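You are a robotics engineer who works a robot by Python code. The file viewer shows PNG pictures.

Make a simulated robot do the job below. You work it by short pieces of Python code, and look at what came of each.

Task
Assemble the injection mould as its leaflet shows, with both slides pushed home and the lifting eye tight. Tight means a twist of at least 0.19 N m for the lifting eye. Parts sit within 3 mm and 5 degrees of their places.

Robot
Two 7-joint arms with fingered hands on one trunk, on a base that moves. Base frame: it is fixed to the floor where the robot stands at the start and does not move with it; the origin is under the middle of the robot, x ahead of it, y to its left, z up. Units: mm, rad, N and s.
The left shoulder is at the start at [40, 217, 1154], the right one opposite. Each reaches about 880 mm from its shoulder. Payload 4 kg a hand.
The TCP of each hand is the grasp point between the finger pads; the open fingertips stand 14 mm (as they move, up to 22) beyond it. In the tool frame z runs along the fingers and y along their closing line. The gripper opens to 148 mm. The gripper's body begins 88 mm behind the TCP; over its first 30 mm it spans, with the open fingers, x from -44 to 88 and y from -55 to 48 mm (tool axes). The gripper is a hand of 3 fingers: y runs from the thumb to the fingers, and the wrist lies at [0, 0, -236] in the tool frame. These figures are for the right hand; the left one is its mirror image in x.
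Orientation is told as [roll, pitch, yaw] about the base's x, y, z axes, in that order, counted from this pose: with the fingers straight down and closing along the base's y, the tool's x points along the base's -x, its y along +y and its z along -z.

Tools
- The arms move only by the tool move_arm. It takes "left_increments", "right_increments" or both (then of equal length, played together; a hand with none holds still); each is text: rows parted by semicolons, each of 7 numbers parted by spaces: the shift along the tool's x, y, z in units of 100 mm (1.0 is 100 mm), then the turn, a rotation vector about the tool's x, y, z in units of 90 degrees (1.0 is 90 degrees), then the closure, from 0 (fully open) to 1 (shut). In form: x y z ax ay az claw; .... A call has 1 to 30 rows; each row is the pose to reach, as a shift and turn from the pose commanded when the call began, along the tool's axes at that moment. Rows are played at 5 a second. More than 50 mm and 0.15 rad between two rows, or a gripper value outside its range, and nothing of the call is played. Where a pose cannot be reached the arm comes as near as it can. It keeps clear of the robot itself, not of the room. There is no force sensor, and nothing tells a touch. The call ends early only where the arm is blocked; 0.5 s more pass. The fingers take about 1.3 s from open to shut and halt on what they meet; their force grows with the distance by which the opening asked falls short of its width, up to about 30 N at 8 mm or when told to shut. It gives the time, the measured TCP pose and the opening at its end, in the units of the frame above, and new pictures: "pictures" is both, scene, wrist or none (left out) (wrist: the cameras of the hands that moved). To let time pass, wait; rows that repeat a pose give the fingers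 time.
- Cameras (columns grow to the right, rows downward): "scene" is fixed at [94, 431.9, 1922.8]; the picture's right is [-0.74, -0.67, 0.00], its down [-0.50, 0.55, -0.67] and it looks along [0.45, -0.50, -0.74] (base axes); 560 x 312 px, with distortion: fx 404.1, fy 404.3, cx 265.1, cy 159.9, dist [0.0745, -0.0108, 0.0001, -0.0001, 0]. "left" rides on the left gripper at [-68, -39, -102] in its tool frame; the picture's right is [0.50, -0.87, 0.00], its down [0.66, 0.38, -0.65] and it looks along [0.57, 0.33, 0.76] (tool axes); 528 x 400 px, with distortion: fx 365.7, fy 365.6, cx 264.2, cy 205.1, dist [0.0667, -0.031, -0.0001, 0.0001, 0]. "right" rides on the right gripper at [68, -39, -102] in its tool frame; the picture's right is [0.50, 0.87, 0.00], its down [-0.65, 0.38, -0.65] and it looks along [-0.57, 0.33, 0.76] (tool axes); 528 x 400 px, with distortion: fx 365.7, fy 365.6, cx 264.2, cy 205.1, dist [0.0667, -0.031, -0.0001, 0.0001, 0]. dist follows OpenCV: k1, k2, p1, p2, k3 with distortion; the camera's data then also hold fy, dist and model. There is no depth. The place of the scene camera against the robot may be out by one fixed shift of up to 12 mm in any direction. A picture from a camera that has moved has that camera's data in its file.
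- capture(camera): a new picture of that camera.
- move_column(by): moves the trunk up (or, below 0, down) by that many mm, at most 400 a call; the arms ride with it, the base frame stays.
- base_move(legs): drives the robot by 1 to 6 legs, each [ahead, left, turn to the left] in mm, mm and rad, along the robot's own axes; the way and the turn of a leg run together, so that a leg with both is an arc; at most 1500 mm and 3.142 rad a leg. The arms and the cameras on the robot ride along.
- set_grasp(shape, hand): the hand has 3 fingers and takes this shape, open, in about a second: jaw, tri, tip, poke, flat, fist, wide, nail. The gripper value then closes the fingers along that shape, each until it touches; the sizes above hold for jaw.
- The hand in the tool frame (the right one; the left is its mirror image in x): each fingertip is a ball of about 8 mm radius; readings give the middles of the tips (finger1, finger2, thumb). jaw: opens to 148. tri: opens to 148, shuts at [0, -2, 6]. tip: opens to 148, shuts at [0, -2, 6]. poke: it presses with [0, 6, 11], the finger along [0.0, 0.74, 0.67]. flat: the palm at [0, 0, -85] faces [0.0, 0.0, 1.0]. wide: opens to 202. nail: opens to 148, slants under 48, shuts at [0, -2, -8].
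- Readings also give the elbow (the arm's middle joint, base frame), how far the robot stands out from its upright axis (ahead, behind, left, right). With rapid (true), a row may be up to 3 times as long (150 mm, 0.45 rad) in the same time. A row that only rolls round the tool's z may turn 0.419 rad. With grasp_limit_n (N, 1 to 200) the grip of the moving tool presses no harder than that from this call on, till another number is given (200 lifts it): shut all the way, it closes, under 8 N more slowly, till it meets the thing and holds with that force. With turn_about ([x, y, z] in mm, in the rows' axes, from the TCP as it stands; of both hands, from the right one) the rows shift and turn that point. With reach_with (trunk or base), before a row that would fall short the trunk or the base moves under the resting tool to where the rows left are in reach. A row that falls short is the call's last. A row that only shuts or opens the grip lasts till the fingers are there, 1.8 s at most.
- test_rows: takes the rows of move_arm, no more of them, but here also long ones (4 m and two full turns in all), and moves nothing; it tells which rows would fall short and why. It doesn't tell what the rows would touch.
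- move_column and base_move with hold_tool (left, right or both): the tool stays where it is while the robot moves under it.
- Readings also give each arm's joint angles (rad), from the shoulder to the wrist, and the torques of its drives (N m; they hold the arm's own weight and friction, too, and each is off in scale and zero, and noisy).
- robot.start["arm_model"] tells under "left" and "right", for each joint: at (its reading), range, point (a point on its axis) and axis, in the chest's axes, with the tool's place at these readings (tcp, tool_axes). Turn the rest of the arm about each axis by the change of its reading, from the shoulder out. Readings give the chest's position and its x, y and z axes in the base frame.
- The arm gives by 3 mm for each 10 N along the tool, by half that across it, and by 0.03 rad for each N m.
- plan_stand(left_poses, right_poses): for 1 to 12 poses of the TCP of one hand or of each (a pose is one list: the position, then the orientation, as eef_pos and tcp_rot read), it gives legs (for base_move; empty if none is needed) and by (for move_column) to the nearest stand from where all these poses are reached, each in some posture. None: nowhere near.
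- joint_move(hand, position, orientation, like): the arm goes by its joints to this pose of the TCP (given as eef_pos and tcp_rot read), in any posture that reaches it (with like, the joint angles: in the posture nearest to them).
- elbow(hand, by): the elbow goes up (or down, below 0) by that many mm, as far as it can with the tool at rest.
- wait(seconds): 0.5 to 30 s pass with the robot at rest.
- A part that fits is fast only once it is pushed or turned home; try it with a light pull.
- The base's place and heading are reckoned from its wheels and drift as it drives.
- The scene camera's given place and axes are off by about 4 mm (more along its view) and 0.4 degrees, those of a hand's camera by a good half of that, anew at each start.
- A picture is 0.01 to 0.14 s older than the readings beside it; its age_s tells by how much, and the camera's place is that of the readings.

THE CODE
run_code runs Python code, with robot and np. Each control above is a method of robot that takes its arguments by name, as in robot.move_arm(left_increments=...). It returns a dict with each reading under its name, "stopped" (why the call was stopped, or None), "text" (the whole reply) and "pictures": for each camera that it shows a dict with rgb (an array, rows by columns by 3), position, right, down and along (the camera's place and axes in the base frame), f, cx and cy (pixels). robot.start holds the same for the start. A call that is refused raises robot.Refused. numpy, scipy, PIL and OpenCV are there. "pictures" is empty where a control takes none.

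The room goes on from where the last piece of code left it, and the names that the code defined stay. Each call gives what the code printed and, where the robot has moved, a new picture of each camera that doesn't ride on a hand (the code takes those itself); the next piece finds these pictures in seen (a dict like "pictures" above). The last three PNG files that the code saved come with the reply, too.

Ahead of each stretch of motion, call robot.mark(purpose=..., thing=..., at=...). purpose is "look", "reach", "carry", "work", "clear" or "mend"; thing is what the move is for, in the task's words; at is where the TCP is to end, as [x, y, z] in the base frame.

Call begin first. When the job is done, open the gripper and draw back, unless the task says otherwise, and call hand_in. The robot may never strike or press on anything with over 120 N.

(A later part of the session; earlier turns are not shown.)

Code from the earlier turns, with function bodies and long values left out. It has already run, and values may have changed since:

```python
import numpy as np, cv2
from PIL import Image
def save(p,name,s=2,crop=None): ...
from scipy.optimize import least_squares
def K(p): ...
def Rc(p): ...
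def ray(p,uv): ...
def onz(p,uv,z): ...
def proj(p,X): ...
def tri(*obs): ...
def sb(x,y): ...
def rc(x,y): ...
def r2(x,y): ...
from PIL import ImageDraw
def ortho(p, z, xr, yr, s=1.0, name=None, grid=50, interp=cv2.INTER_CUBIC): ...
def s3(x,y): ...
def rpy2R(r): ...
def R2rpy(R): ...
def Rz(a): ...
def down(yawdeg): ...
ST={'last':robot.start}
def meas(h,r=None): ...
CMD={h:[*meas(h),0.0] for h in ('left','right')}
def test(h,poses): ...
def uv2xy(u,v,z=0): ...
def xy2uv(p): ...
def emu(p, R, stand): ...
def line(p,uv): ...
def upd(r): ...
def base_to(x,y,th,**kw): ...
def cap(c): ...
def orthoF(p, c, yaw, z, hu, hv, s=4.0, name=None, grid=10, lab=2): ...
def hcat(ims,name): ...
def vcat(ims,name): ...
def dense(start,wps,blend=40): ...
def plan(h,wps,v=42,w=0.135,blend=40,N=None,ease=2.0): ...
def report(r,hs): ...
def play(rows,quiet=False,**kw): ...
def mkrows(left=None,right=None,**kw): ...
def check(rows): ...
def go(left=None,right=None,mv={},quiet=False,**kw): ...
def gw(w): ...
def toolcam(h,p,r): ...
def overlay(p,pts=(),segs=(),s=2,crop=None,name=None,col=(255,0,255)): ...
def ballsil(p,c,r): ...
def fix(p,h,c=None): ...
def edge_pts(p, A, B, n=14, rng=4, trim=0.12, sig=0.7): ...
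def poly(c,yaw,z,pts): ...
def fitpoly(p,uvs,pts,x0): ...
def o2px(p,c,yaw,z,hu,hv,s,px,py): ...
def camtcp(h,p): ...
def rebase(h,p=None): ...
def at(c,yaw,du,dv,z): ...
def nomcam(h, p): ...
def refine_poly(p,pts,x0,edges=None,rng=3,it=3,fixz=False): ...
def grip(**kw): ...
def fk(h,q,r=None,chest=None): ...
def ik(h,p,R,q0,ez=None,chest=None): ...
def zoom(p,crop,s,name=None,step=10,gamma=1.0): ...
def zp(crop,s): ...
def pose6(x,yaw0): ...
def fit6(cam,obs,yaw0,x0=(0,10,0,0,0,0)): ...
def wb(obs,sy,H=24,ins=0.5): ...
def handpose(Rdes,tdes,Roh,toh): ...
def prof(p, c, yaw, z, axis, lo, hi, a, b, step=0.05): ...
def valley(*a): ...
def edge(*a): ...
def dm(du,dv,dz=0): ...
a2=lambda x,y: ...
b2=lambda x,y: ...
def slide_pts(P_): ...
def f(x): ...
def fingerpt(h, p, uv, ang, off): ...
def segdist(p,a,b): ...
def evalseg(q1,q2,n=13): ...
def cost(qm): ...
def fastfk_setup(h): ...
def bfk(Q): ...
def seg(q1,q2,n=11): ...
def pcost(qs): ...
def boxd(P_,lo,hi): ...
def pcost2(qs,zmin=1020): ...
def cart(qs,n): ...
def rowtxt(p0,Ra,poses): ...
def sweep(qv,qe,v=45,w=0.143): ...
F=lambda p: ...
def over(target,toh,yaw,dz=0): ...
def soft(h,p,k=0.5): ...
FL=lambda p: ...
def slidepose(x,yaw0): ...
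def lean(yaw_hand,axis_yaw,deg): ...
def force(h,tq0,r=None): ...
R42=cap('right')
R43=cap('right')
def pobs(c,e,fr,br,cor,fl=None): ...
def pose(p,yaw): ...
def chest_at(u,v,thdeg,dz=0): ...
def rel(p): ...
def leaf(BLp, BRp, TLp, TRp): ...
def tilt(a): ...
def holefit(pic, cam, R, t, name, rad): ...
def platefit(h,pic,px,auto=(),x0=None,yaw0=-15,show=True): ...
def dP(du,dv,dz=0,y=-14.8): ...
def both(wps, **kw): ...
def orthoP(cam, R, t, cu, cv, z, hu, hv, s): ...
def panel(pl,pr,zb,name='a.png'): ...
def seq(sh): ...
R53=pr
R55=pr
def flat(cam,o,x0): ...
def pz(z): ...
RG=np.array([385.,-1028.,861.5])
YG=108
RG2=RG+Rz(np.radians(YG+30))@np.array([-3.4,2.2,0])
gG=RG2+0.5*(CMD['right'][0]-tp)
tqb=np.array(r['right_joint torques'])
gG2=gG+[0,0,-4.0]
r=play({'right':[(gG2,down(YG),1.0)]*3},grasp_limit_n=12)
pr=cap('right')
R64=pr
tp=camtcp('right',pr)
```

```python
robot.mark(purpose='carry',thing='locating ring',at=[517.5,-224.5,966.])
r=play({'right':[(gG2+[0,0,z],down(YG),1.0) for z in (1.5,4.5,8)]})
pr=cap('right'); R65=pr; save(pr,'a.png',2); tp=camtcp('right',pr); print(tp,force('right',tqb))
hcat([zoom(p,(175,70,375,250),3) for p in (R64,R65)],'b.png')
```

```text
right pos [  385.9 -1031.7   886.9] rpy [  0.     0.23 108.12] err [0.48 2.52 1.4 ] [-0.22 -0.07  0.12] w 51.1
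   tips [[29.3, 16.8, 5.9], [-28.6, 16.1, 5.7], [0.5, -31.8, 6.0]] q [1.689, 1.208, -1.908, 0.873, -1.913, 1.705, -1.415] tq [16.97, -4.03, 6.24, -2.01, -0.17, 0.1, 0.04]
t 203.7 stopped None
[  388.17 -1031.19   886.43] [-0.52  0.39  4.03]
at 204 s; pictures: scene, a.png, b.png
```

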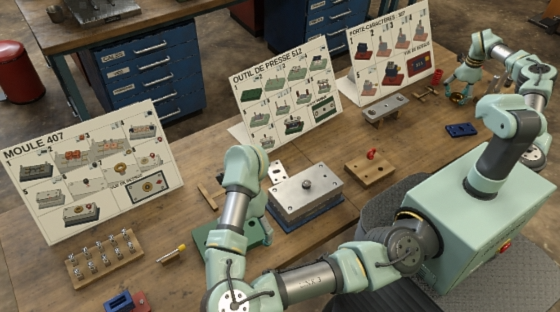

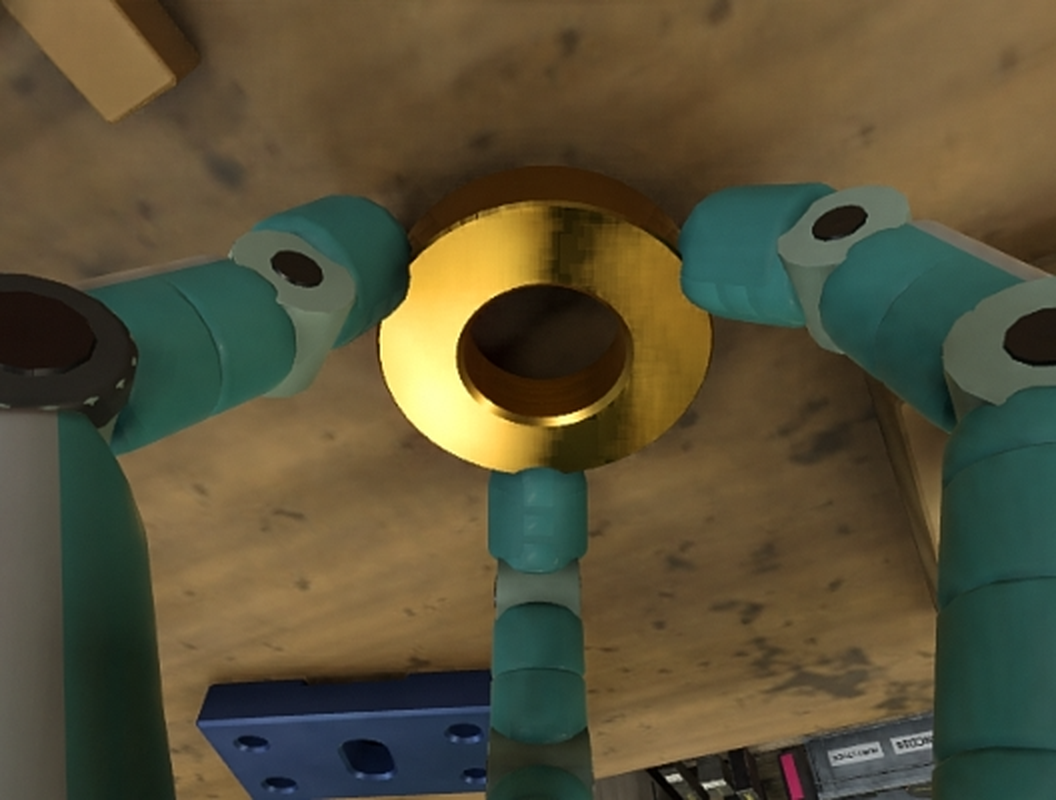

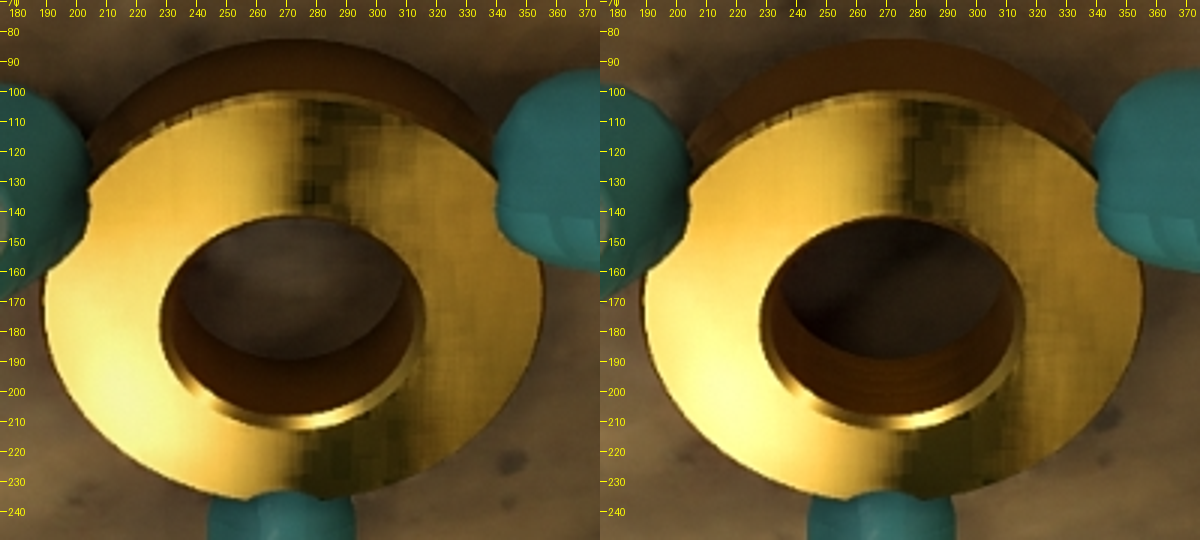

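```python
PC=np.array([517.2,-224.8,948.6]); YG2=112
hG=PC-Rz(np.radians(YG2+30))@np.array([1.6,0.8,0])+[-0.8,-2.0,0]; hG[2]=988
r=go(right=[(gG2+dP(0,10,60),down(YG),1.0),(gG2+dP(-10,200,120),down(YG),1.0),(hG+dP(0,-90,18),down(YG2),1.0),(hG,down(YG2),1.0)],blend=50,v=40,ease=3)
if r:
    pr=cap('right'); R66=pr; save(pr,'a.png',2); tp=camtcp('right',pr); print(tp)
    hcat([orthoF(F(pr),tp,YG2+30,z,35,35,7,grid=5) for z in (tp[2]-4.9,964.7)],'b.png')
```

```text
right pos [ 518.1 -226.8  987.9] rpy [ -0.11   0.29 112.07] err [-0.05  0.35 -0.1 ] [-0.22 -0.21  0.07] w 49.8
   tips [[30.4, 16.9, 6.1], [-28.2, 17.1, 6.0], [0.5, -31.8, 6.0]] q [1.784, -0.129, -1.573, 1.543, -1.967, 1.88, 0.461] tq [21.56, 0.27, 8.81, -1.55, -0.17, 0.05, 0.08]
t 210.0 stopped None
[ 517.93 -223.66  987.28]
at 210 s; pictures: scene, a.png, b.png
```

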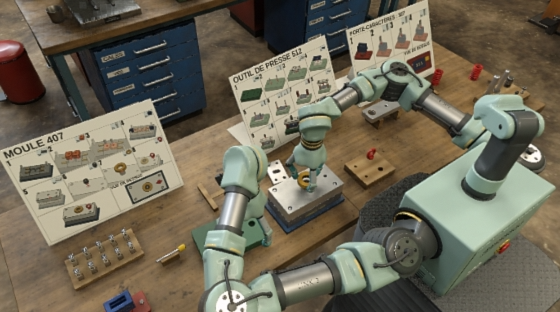

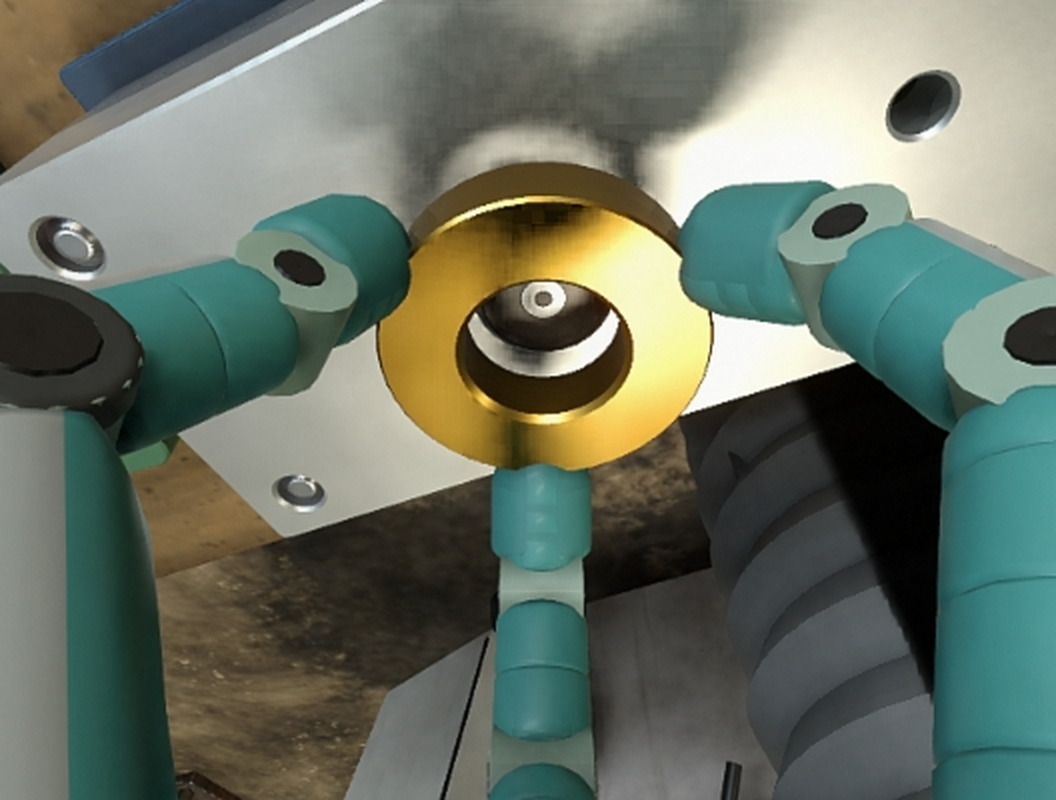

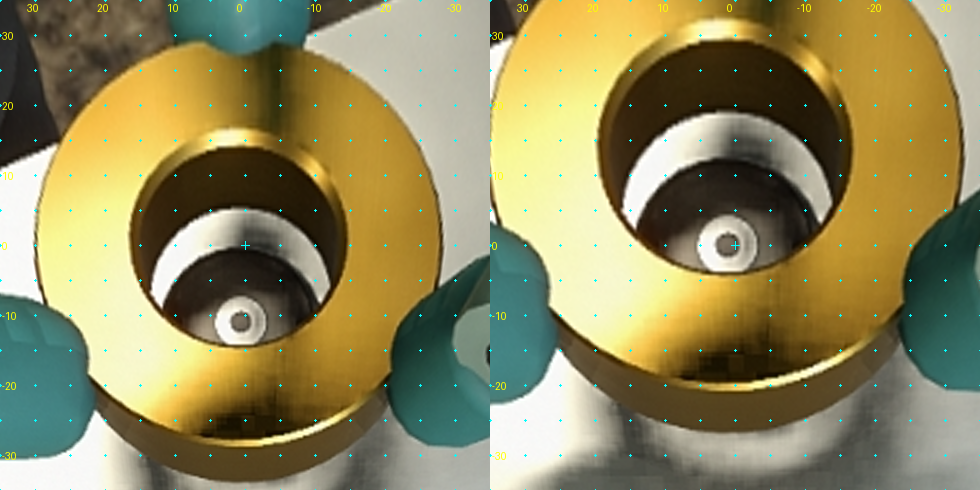

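```python
cam=F(R66)
xx,e=flat(cam,{'E':(923,106),'BL':(67,246),'FL':(299,493)},[*PC,-14.5]); print(xx,e,Rz(np.radians(-YG2-30))@(xx[:3]-tp))
tqb=np.array(ST['last']['right_joint torques'])
c0=CMD['right'][0]+Rz(np.radians(YG2+30))@np.array([-1.0,0.1,0])
def pz(z): return (np.array([c0[0],c0[1],z]),down(YG2),1.0)
r=play({'right':[pz(z) for z in (986.5,984,981.5,979,976.5)]})
pr=cap('right'); R67=pr; save(pr,'a.png',2); tp=camtcp('right',pr); print(tp,force('right',tqb))
hcat([orthoF(F(pr),tp,YG2+30,z,35,35,7,grid=5) for z in (tp[2]-4.9,964.7)],'b.png')
```

```text
[ 517.17 -225.09  948.08  -14.53] 0.4106107047122691 [ -0.28   1.6  -39.2 ]
right pos [ 518.5 -226.6  976.7] rpy [  0.     0.29 112.07] err [-0.38  1.25  0.2 ] [-0.27 -0.11  0.07] w 49.7
   tips [[29.3, 17.7, 6.7], [-28.1, 16.9, 5.4], [0.5, -31.8, 6.0]] q [1.763, -0.131, -1.588, 1.543, -1.977, 1.864, 0.468] tq [22.24, 0.09, 9.07, -1.93, -0.51, -0.3, 0.12]
t 211.7 stopped None
[ 520.15 -223.84  976.06] [1.54 0.96 0.57]
at 212 s; pictures: scene, a.png, b.png
```

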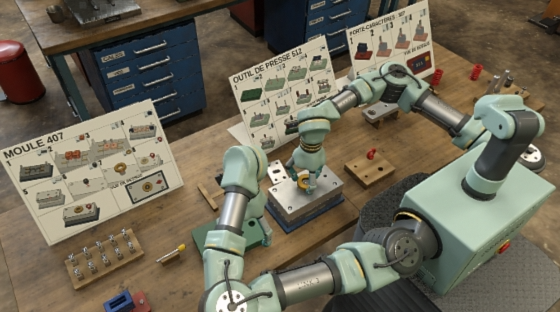

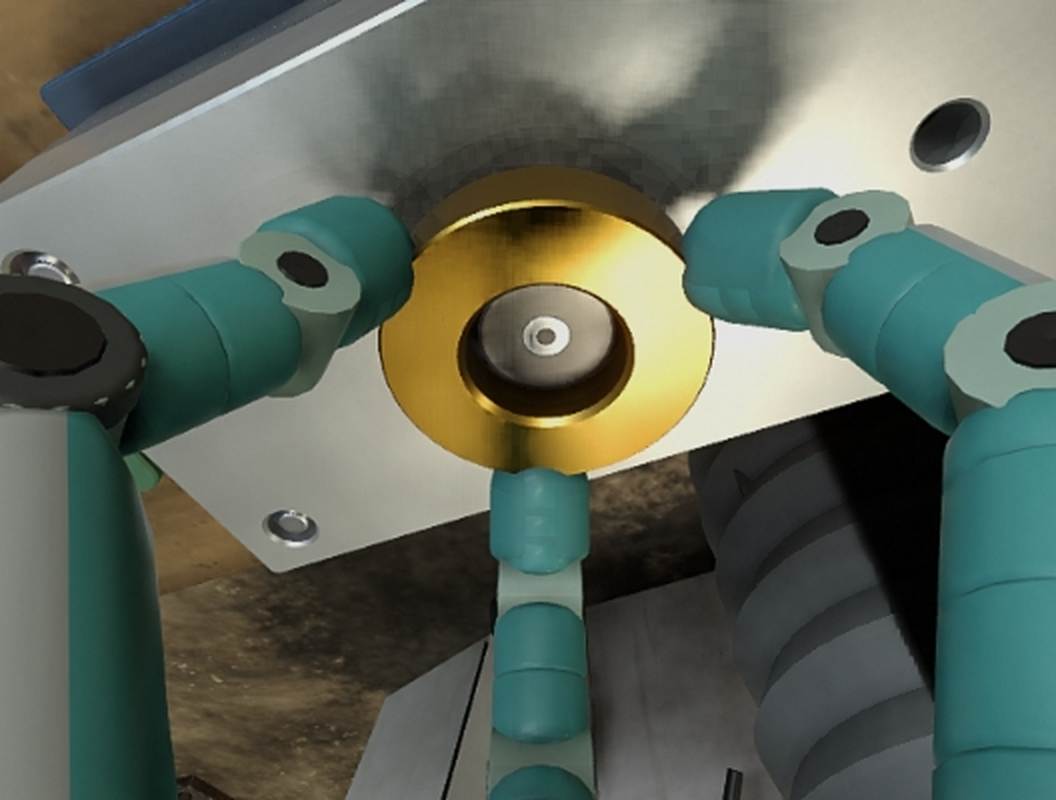

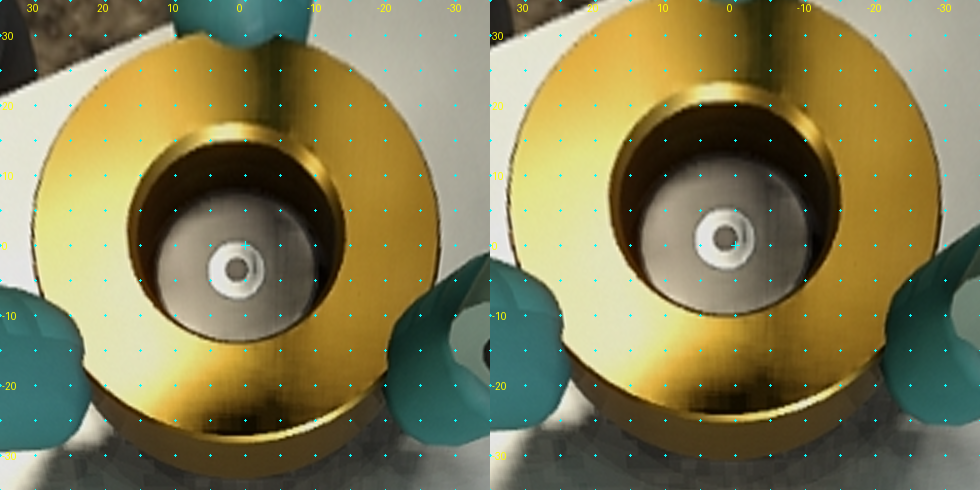

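```python
r=play({'right':[pz(z) for z in (974,970.5,967.5,965,963.5)]})
pr=cap('right'); R68=pr; save(pr,'a.png',2); tp=camtcp('right',pr); print(tp,force('right',tqb))
# eye model from the earlier pictures
def torus_pts(x):
    cx,cy,cz,yaw,Rm,rs=x; a=np.radians(np.arange(0,360,4)); b=np.radians(np.arange(0,360,15))
    d=np.array([np.cos(np.radians(yaw)),np.sin(np.radians(yaw)),0]); n=np.array([-d[1],d[0],0]); z=np.array([0,0,1.])
    e=np.outer(np.cos(a),d)+np.outer(np.sin(a),z)
    return (np.array([cx,cy,cz])+e[:,None,:]*(Rm+rs*np.cos(b))[None,:,None]+n*rs*np.sin(b)[None,:,None]).reshape(-1,3)
def cyl_pts(cx,cy,z0,z1,rad):
    a=np.radians(np.arange(0,360,6)); return np.vstack([np.c_[cx+rad*np.cos(a),cy+rad*np.sin(a),np.full(len(a),z)] for z in (z0,z1)])
def redmask(p):
    a=np.asarray(p['rgb']).astype(float); return (a[...,0]>1.9*a[...,1])&(a[...,0]>1.9*a[...,2])&(a[...,0]>45)
hcat([zoom(R42,(0,0,528,400),1,step=50),Image.fromarray((redmask(R53)*255).astype(np.uint8)).convert('RGB')],'b.png')
```

```text
right pos [ 518.1 -225.6  966.1] rpy [ -0.11   0.17 112.07] err [-0.78  2.25  2.6 ] [-0.12 -0.17  0.07] w 49.8
   tips [[29.3, 17.7, 6.7], [-28.8, 17.9, 6.8], [0.5, -31.8, 6.0]] q [1.744, -0.131, -1.599, 1.548, -1.99, 1.847, 0.48] tq [19.76, -0.55, 6.89, -1.8, -0.62, -0.47, 0.12]
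t 213.0 stopped None
[ 517.66 -224.37  966.22] [ 2.16  1.54 -6.95]
at 213 s; pictures: scene, a.png, b.png
```

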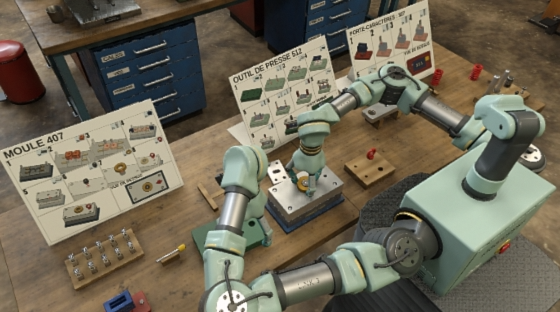

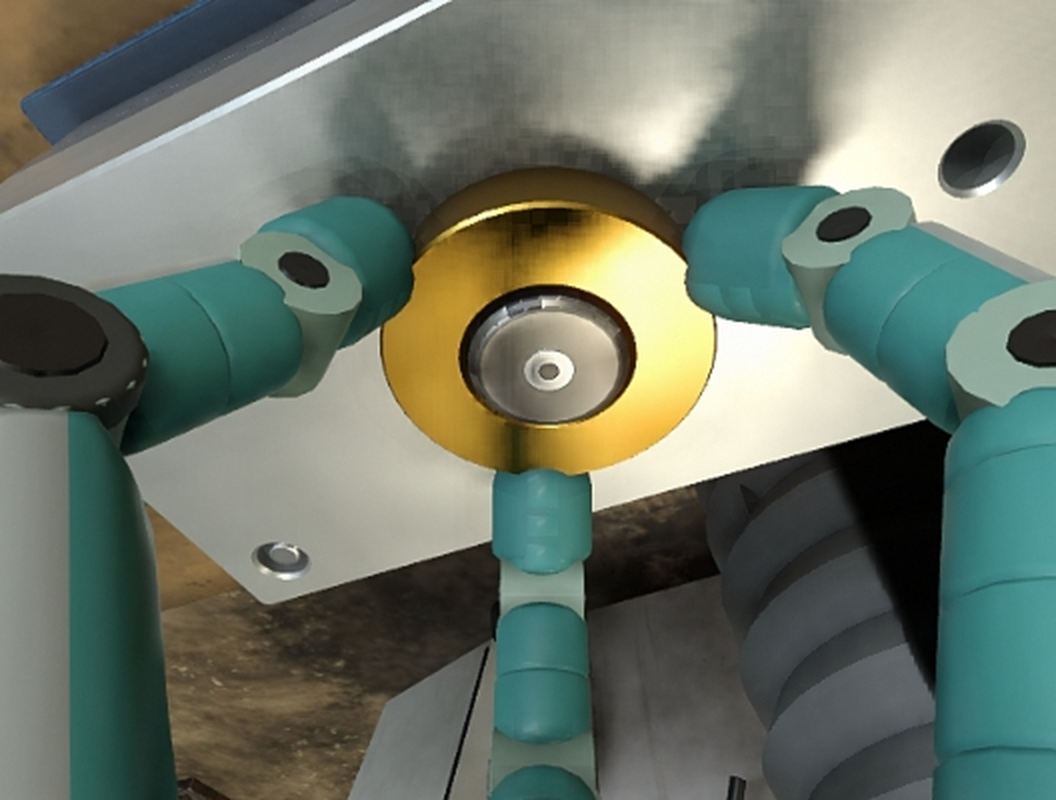

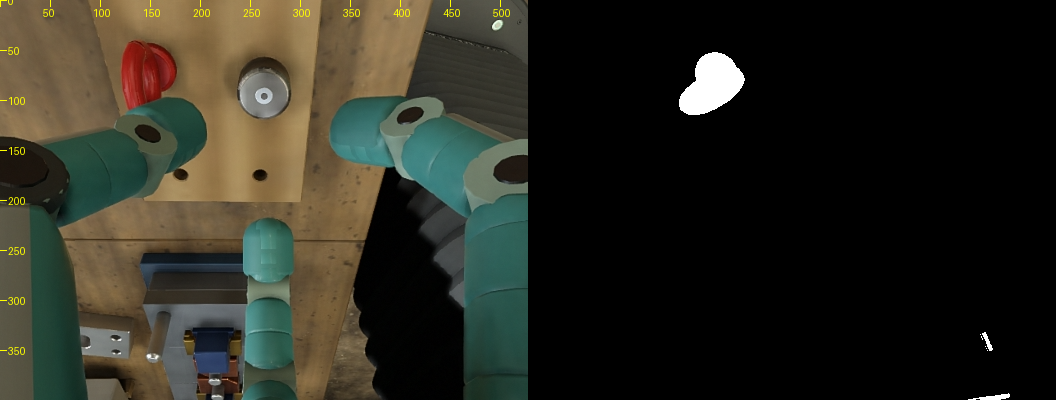

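```python
def contour(p,box):
    m=redmask(p); m2=np.zeros_like(m); m2[box[1]:box[3],box[0]:box[2]]=m[box[1]:box[3],box[0]:box[2]]
    a=np.asarray(p['rgb']).astype(float); teal=(a[...,1]>a[...,0]*1.02)
    teal=cv2.dilate(teal.astype(np.uint8),np.ones((7,7),np.uint8))>0
    big=cv2.resize(cv2.GaussianBlur(m2.astype(np.float32),(0,0),0.7),None,fx=4,fy=4,interpolation=cv2.INTER_CUBIC)>0.5
    cs,_=cv2.findContours(big.astype(np.uint8),cv2.RETR_LIST,cv2.CHAIN_APPROX_NONE)
    pts=np.vstack([c[::8,0,:] for c in cs if len(c)>60]); pts=(pts+.5)/4-.5
    i=np.round(pts).astype(int).clip([0,0],[527,399])
    return pts[(~teal[i[:,1],i[:,0]])&(pts[:,1]>2)&(pts[:,0]>2)&(pts[:,0]<525)]
def eye_sdf(P,g):
    # eye frame: origin ring centre, x in ring plane, z up
    Rm,rs,rc,zt,zb=g
    d1=np.hypot(np.hypot(P[...,0],P[...,2])-Rm,P[...,1])-rs
    a=np.hypot(P[...,0],P[...,1])-rc+1; b=np.abs(P[...,2]-(zt+zb)/2)-(zt-zb)/2+1
    d2=np.hypot(np.maximum(a,0),np.maximum(b,0))+np.minimum(np.maximum(a,b),0)-1
    return np.minimum(d1,d2)
def sil_res(cam,pts,R,t,g):
    o=cam['position']; D_=np.array([ray(cam,q)[1] for q in pts]); D_/=np.linalg.norm(D_,axis=1)[:,None]
    s0=D_@(t-o); S=s0[:,None]+np.arange(-35,45,0.4)[None]
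    return eye_sdf((o+D_[:,None,:]*S[...,None]-t)@R,g).min(1)
views=[(F(R53),contour(R53,(130,30,240,130)),np.zeros(3)),(F(R43),contour(R43,(100,20,200,130)),np.array([1.3,-1.3,0])),(F(R55),contour(R55,(190,0,400,60)),np.array([-0.9,-1.8,0]))]
def f(x): return np.concatenate([sil_res(c,p,Rz(np.radians(x[3])),x[:3]-d,[x[4],x[5],x[6],x[7],889-x[2]]) for c,p,d in views])
s=least_squares(f,[460,-510,915,75,14,4.5,12,-20],diff_step=None,x_scale=1,loss='soft_l1',f_scale=0.3); print(s.x,np.sqrt(np.mean(s.fun**2)),[len(v[1]) for v in views])
EX=s.x
ims=[]
for (c,p,d),pic,box in zip(views,(R53,R43,R55),((135,40,235,130),(105,25,205,115),(200,0,390,90))):
    im=zoom(pic,box,5 if box[2]-box[0]<150 else 3); k=im.width/(box[2]-box[0]); dr=ImageDraw.Draw(im)
    P=np.vstack([torus_pts([*(EX[:3]-d),*EX[3:6]])[::7],cyl_pts(EX[0]-d[0],EX[1]-d[1],889,EX[2]+EX[7],EX[6])])
    for q in proj(c,P): dr.point(((q[0]-box[0]+.5)*k,(q[1]-box[1]+.5)*k),fill=(0,255,255))
    ims.append(im)
hcat(ims,'a.png')
```

```text
[ 459.5  -514.16  912.47   74.48   14.12    4.6    11.96  -17.41] 0.32724635687903975 [93, 78, 92]
at 213 s; pictures: a.png
```

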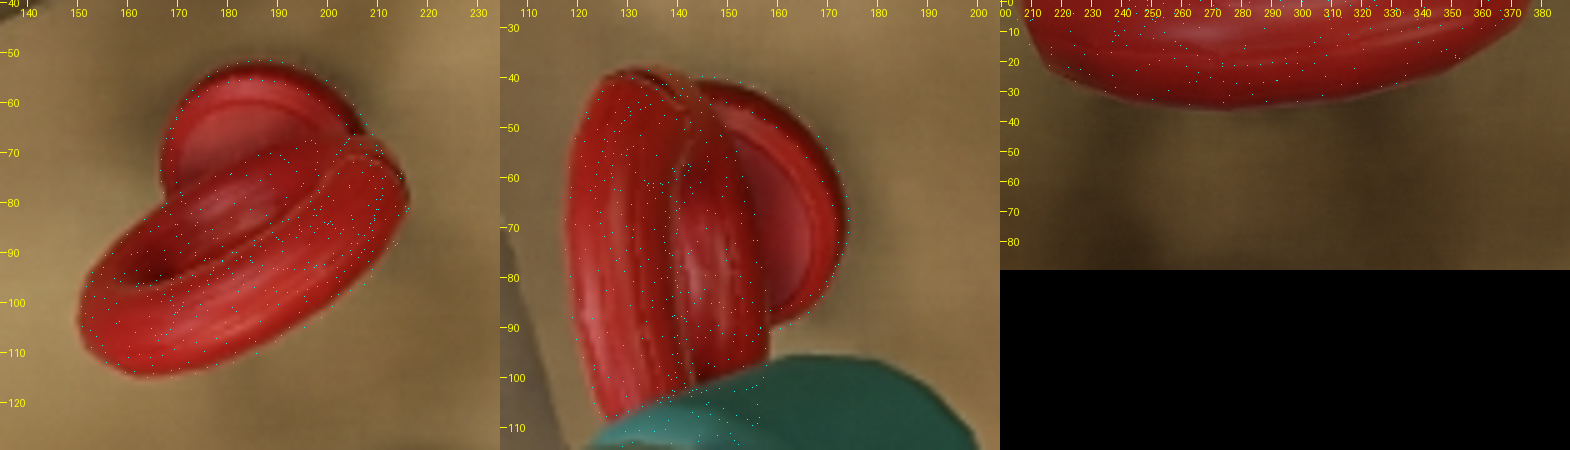

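```python
robot.mark(purpose='clear',thing='locating ring',at=[float(x) for x in pz(1000)[0]])
r=play({'right':[pz(965.5),(pz(967)[0],down(YG2),gw(68))]},quiet=True)
YE=EX[3]+180; tdir=np.array([np.cos(np.radians(YE-90)),np.sin(np.radians(YE-90)),0])
gE=EX[:3]-5.9*tdir+[-0.6,-2.0,20.8]
robot.mark(purpose='reach',thing='lifting eye',at=[float(x) for x in gE])
r=go(right=[(pz(1000)[0],down(YG2+6),gw(68)),(gE+[0,10,62],down(YE-14),gw(44)),(gE+[0,0,22],down(YE),gw(40)),(gE+[0,0,8],down(YE),gw(38))],blend=20,w=0.145)
if r:
    pr=cap('right'); R69=pr; save(pr,'a.png',2); tp=camtcp('right',pr); print(tp)
    ps=cap('scene'); zoom(ps,(260,130,400,230),8,'b.png')
```

```text
right pos [ 464.8 -517.   943.7] rpy [   0.06    0.11 -105.48] err [0.21 0.73 2.43] [ 0.1  -0.09  0.04] w 38.4
   tips [[22.4, 13.8, 6.1], [-23.6, 14.2, 6.4], [-0.5, -27.4, 5.7]] q [1.894, 0.656, -1.89, 2.122, -1.888, 1.595, -2.159] tq [18.67, -3.0, 7.1, -1.76, -0.18, 0.0, 0.14]
t 218.6 stopped None
[ 466.92 -515.15  943.1 ]
at 219 s; pictures: scene, a.png, b.png
```

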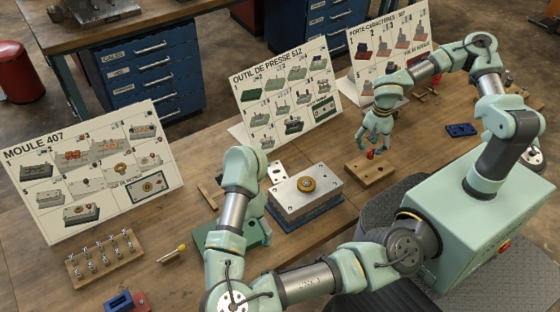

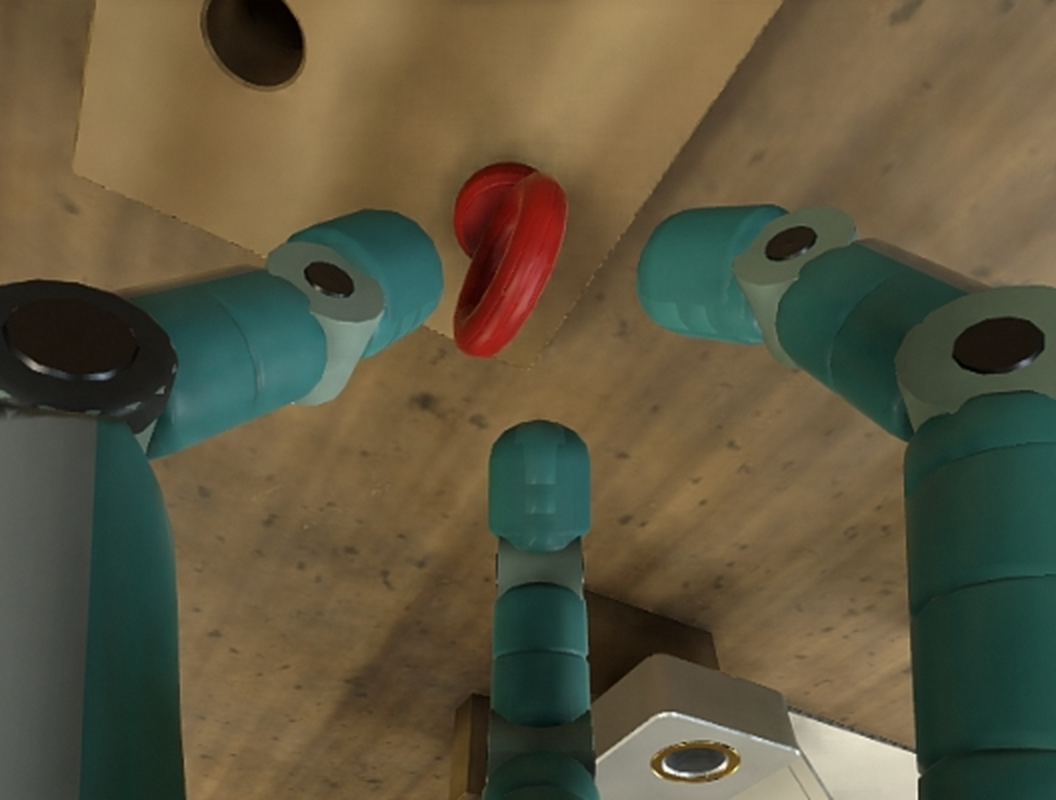

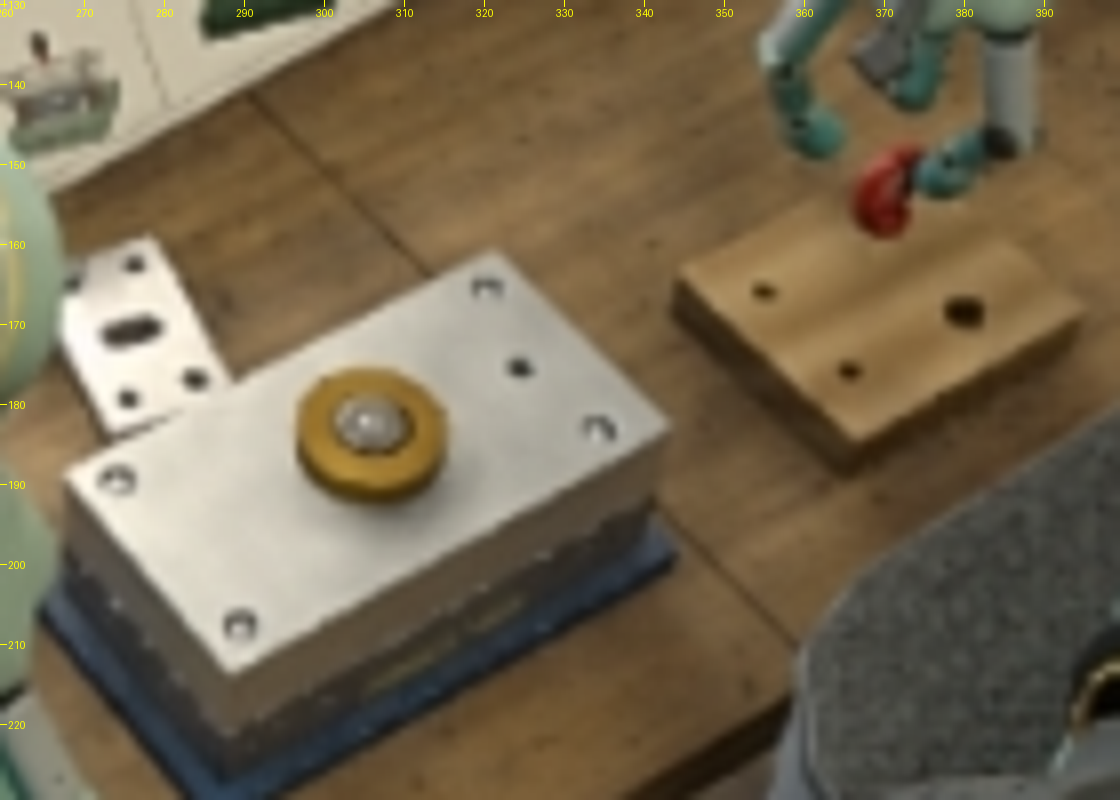

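```python
p69=contour(R69,(210,65,300,195)); c69=F(R69)
def f(x):
    g=[x[4],x[5],x[6],x[7],889-x[2]]; R=Rz(np.radians(x[3]))
    return np.concatenate([sil_res(c,p,R,x[:3]-d,g) for c,p,d in views]+[sil_res(c69,p69,R,x[:3]+x[8:11],g),x[8:11]*np.array([.3,.3,.6])])
s=least_squares(f,[*EX,0,0,0],loss='soft_l1',f_scale=0.3); print(s.x,np.sqrt(np.mean(s.fun**2)))
EG=[s.x[4],s.x[5],s.x[6],s.x[7],889-s.x[2]]; e69=s.x[:3]+s.x[8:11]
print('eye in hand',Rz(np.radians(-YE))@(e69-tp),s.x[3]+180-YE)
def eyefit(pic,box,x0,free6=True,cam=None,name='a.png',yaw0=0,prior=0.02,g=None):
    cam=cam or nomcam('right',pic); pts=contour(pic,box); g=g or EG
    def f(x):
        R,t=pose6(x,yaw0); return np.r_[sil_res(cam,pts,R,t,g),prior*(x[3:5]-np.array(x0[3:5]))*(1 if free6 else 500)]
    s=least_squares(f,x0,loss='soft_l1',f_scale=0.3); R,t=pose6(s.x,yaw0)
    im=zoom(pic,box,6,gamma=0.7); dr=ImageDraw.Draw(im)
    P=np.vstack([torus_pts([0,0,0,0,g[0],g[1]])[::5],cyl_pts(0,0,g[4],g[3],g[2])])@R.T+t
    for q in proj(cam,P): dr.point(((q[0]-box[0]+.5)*6,(q[1]-box[1]+.5)*6),fill=(0,255,255))
    for q in pts: dr.point(((q[0]-box[0]+.5)*6,(q[1]-box[1]+.5)*6),fill=(255,255,0))
    im.save(name); return s.x,np.sqrt(np.mean(s.fun**2))
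print(eyefit(R69,(210,65,300,195),[0,-6,-30,0,0,0]))
```

```text
[ 459.48 -514.2   913.09   74.95   14.69    4.11   11.98  -17.82    0.64   -0.46   -0.06] 0.703162894003573
eye in hand [  1.36  -6.68 -30.08] 0.4643215214465499
(array([  0.76,  -6.73, -29.35,   0.22,  -0.73,   1.37]), np.float64(1.038919178626517))
at 219 s; pictures: a.png
```

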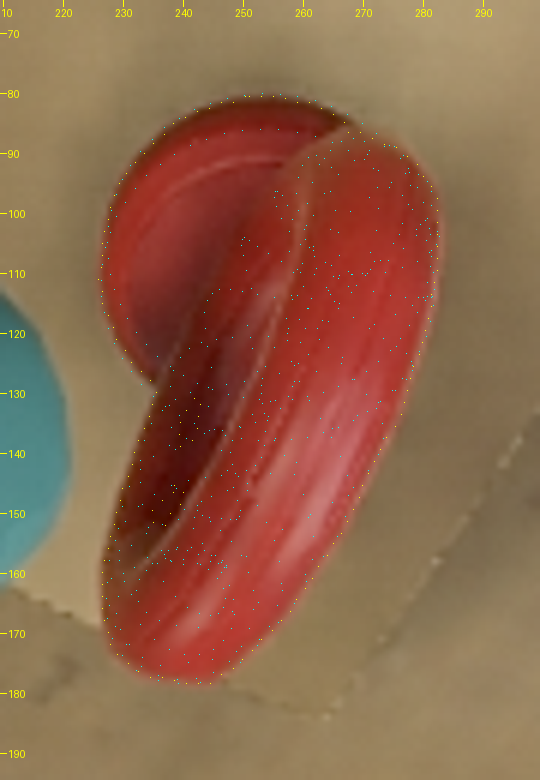

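```python
from scipy import ndimage as ndi
def redmask(p,k=1.75):
    a=np.asarray(p['rgb']).astype(float); m=(a[...,0]>k*a[...,1])&(a[...,0]>k*a[...,2])&(a[...,0]>30)&(a[...,1]<a[...,2]*1.45+6)
    m=ndi.binary_closing(m,np.ones((5,5))); h=ndi.binary_fill_holes(m)&~m; lab,n=ndi.label(h)
    for i in range(1,n+1):
        if (lab==i).sum()<60: m|=lab==i
    return m
EG=[14.2,4.55,12.0,-17.5,-23.8]
print(eyefit(R69,(210,65,300,195),[0,-6,-30,0,0,0],name='b.png'))
gE2=CMD['right'][0]+Rz(np.radians(YE))@np.array([1.1,-0.8,0])+[0,0,-8.6]
r=play({'right':[(gE2+[0,0,4],down(YE),gw(36)),(gE2,down(YE),gw(30))]},quiet=True)
tqb=np.array(r['right_joint torques'])
r=play({'right':[(gE2,down(YE),1.0)]*4},grasp_limit_n=10)
pr=cap('right'); R70=pr; save(pr,'a.png',2); tp=camtcp('right',pr); print(tp,force('right',tqb))
```

```text
(array([  2.53,  -5.41, -32.94,   0.46,  -1.34,   2.85]), np.float64(1.0269296754399748))
right pos [ 465.5 -516.3  931.9] rpy [  -0.06    0.11 -105.6 ] err [ 1.98  2.28 -0.77] [ 0.13  0.02 -0.08] w 10.7
   tips [[7.3, 5.6, 3.8], [-7.4, 5.8, 3.4], [0.7, -14.1, 6.1]] q [1.874, 0.658, -1.899, 2.129, -1.908, 1.581, -2.143] tq [19.54, -3.05, 7.69, -1.36, -0.13, 0.04, 0.08]
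t 221.2 stopped None
[ 466.17 -515.33  933.22] [-0.1   0.09  1.28]
at 221 s; pictures: scene, b.png, a.png
```

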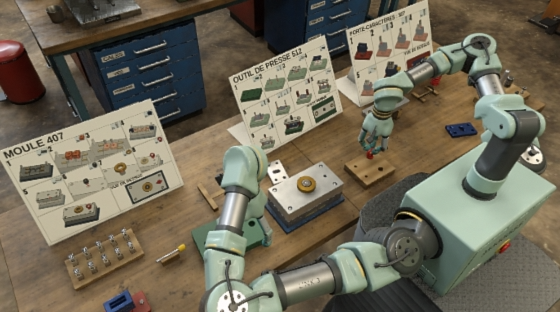

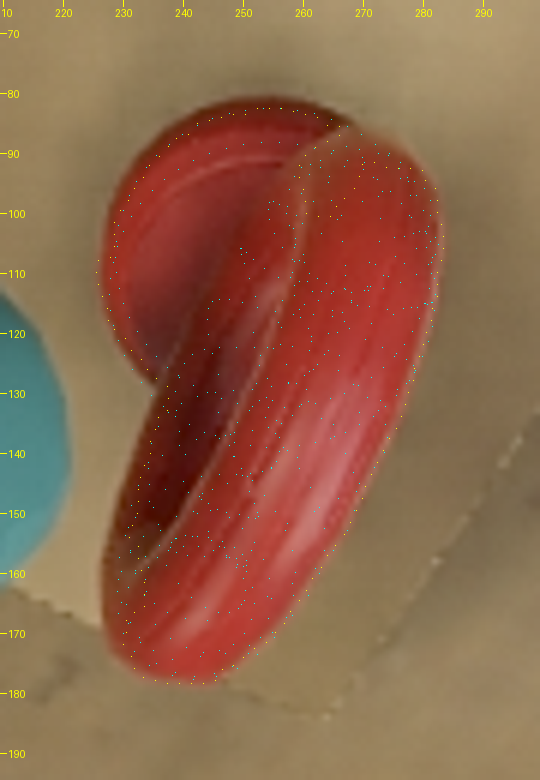

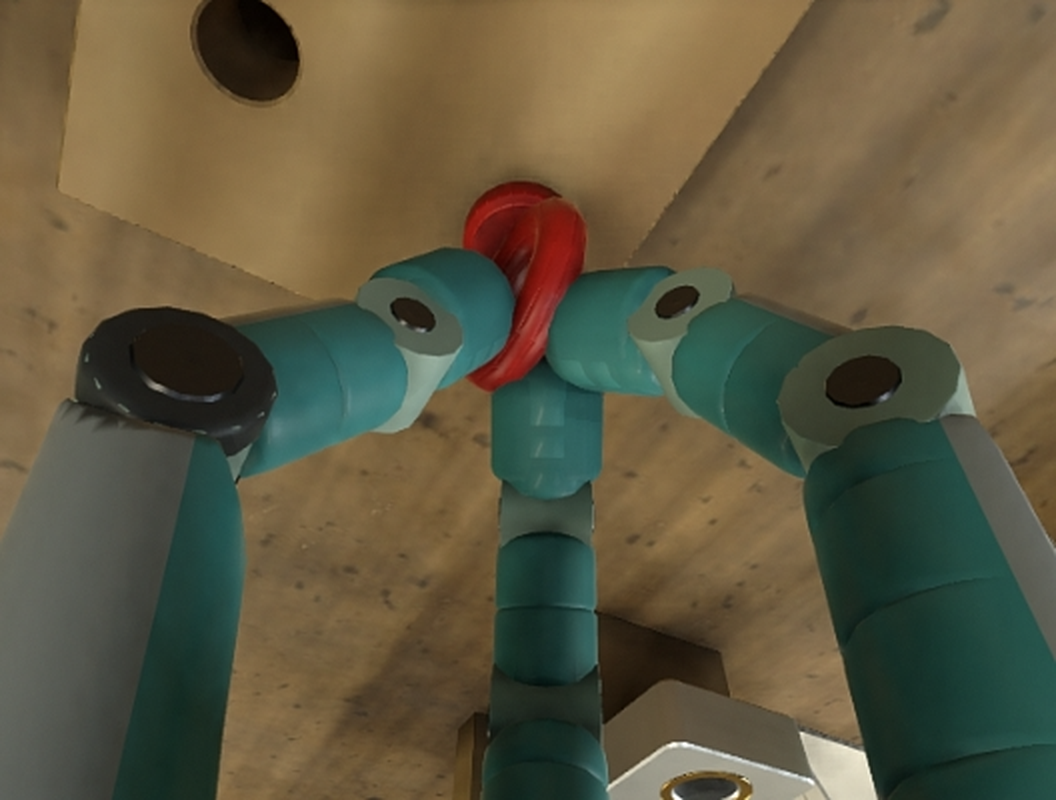

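```python
def redmask(p,k=1.62):
    a=np.asarray(p['rgb']).astype(float); m=(a[...,0]>k*a[...,1])&(a[...,0]>k*a[...,2])&(a[...,0]>25)
    return ndi.binary_fill_holes(ndi.binary_closing(m,np.ones((3,3))))
print(eyefit(R69,(210,65,300,195),[0,-6,-30,0,0,0],name='b.png'))
print(eyefit(R70,(215,75,310,205),[0,-6,-20,0,0,0],name='b.png'))
robot.mark(purpose='carry',thing='lifting eye',at=[float(x) for x in at(PC,-14.45,0,-74,1005)])
r=play({'right':[(gE2+[0,0,z],down(YE),1.0) for z in (1.5,4.5,8,11)]})
pr=cap('right'); R71=pr; save(pr,'a.png',2); tp=camtcp('right',pr); print(tp,force('right',tqb))
print(eyefit(R71,(215,75,310,205),[0,-6,-20,0,0,0],name='c.png'))
```

```text
(array([  0.17,  -7.06, -28.28,   0.17,  -0.81,   1.35]), np.float64(0.1322069407277458))
(array([ -1.13,  -4.92, -18.08,   0.02,   0.18,  -0.67]), np.float64(0.10901806974974751))
right pos [ 464.5 -517.1  944.4] rpy [   0.06    0.11 -105.6 ] err [0.98 1.48 0.73] [ 0.1  -0.09 -0.08] w 10.8
   tips [[6.8, 4.9, 4.9], [-7.4, 5.0, 4.9], [0.7, -14.1, 6.1]] q [1.899, 0.661, -1.888, 2.128, -1.885, 1.599, -2.159] tq [20.04, -2.6, 7.79, -1.84, -0.07, 0.1, 0.04]
t 222.5 stopped None
[ 464.87 -515.69  945.2 ] [-0.34 -0.2   2.54]
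(array([ -0.83,  -5.38, -18.75,  -0.44,   0.43,  -0.05]), np.float64(0.10680298311702946))
at 222 s; pictures: scene, b.png, a.png, c.png
```

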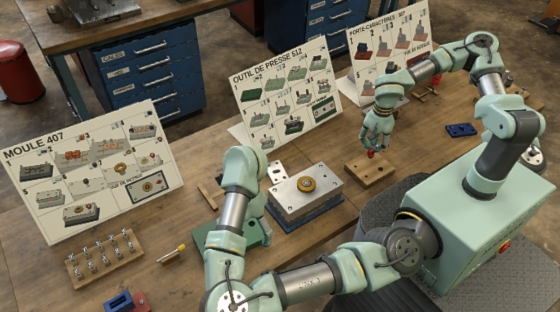

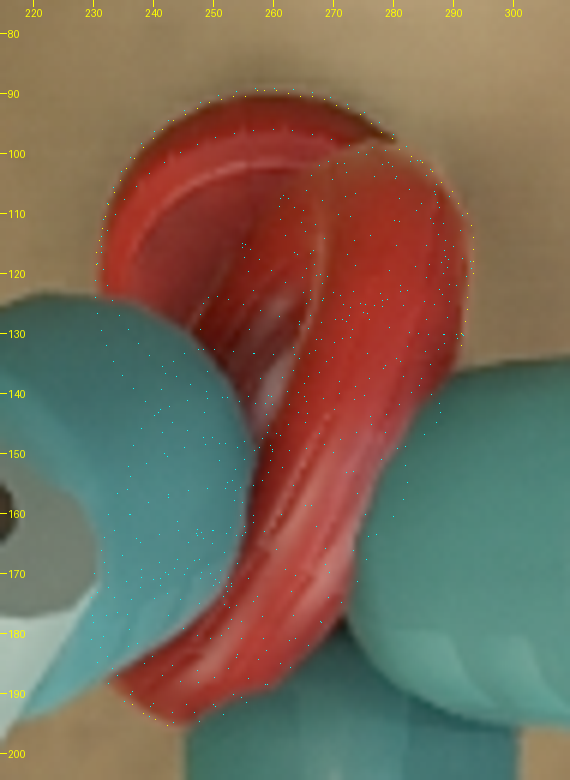

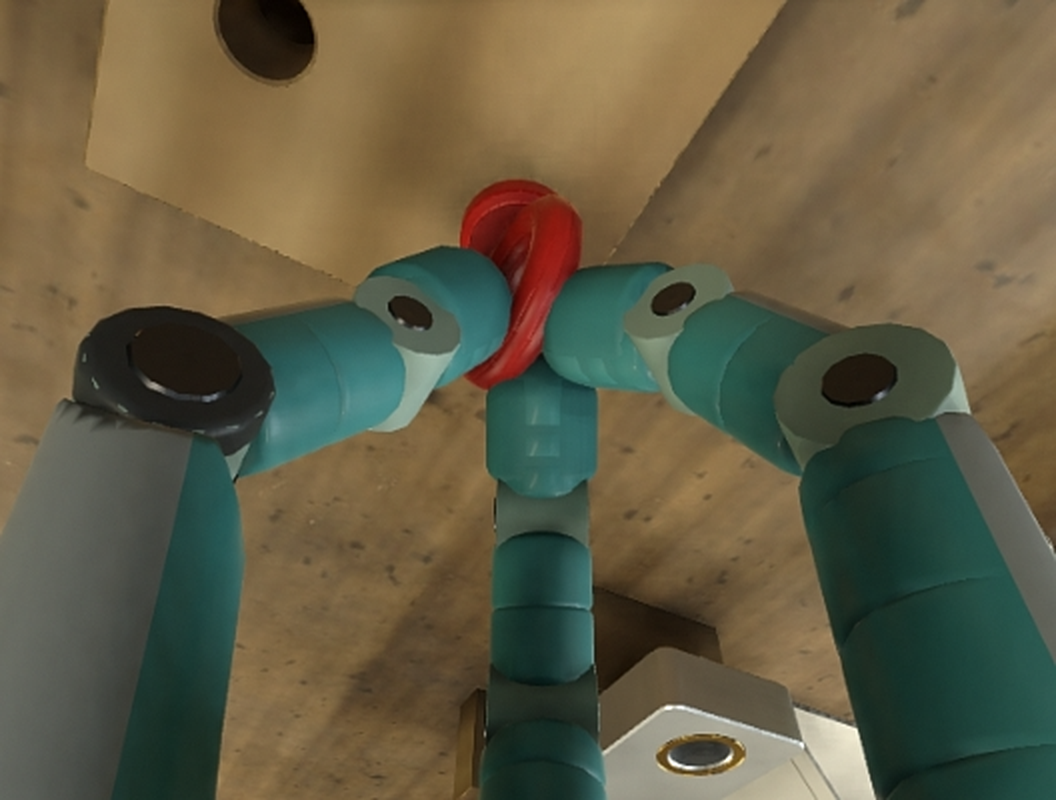

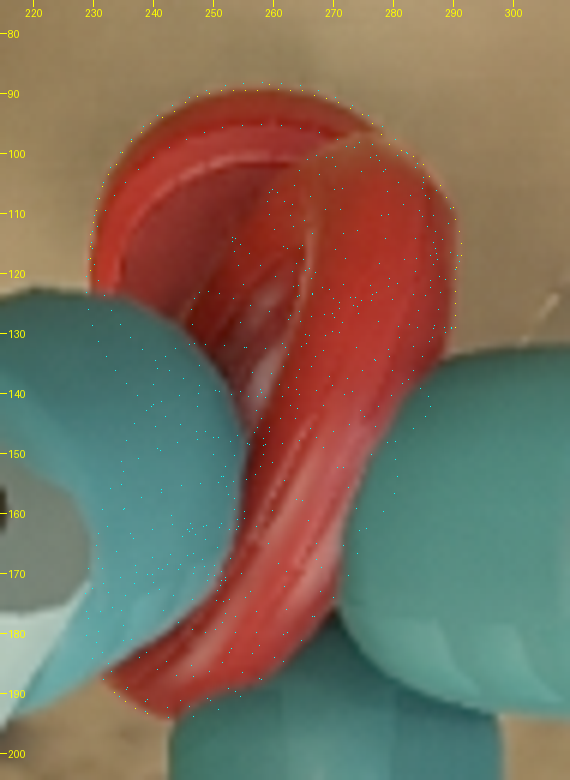

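```python
EH=at(PC,-14.45,0,-74,948.6); YS=298; eoh=np.array([0.2,-4.9,0]); bias=np.array([-0.8,-2.0,0])
hE=EH-Rz(np.radians(YS))@eoh+bias; hE[2]=1018
pre=[(gE2+[0,0,z],down(YE),1.0) for z in (14,21)]; keep=list(CMD['right']); CMD['right']=list(pre[-1])
rows=mkrows(right=[(gE2+[0,0,60],down(YE),1.0),(gE2+0.35*(hE-gE2)*[1,1,0]+[0,0,92],down(YE+14),1.0),(hE,down(YS),1.0)],blend=30,v=36)
CMD['right']=keep; rows['right']=pre+rows['right']; t=check(rows); print(t)
if 'every row is in reach' in t:
    r=play(rows); pr=cap('right'); R72=pr; save(pr,'a.png',2); tp=camtcp('right',pr); print(tp)
    print(eyefit(R72,(215,65,310,205),[0,-6,-20,0,0,0],name='c.png'))
    ps=cap('scene'); zoom(ps,(290,135,360,205),12,'b.png')
```

```text
every row is in reach
right fingertips at the last pose, as now bent (base frame): [[503.0, -286.0, 1013.0], [510.0, -299.0, 1014.0], [490.0, -302.0, 1012.0]]
right pos [ 503.5 -293.9 1017.4] rpy [  0.11  -0.23 -61.94] err [ 1.33  2.08 -0.6 ] [-0.15 -0.21  0.06] w 11.4
   tips [[7.3, 5.8, 4.6], [-8.2, 4.9, 4.1], [0.7, -14.1, 6.1]] q [1.988, 0.051, -1.726, 1.731, -1.682, 1.656, -2.74] tq [20.15, 0.67, 8.06, -2.61, -0.18, -0.01, 0.06]
t 225.3 stopped None
[ 503.63 -292.36 1016.45]
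(array([  0.01,  -5.82, -20.35,   0.11,   1.55,  -3.49]), np.float64(0.14970098927602324))
at 225 s; pictures: scene, a.png, c.png, b.png
```

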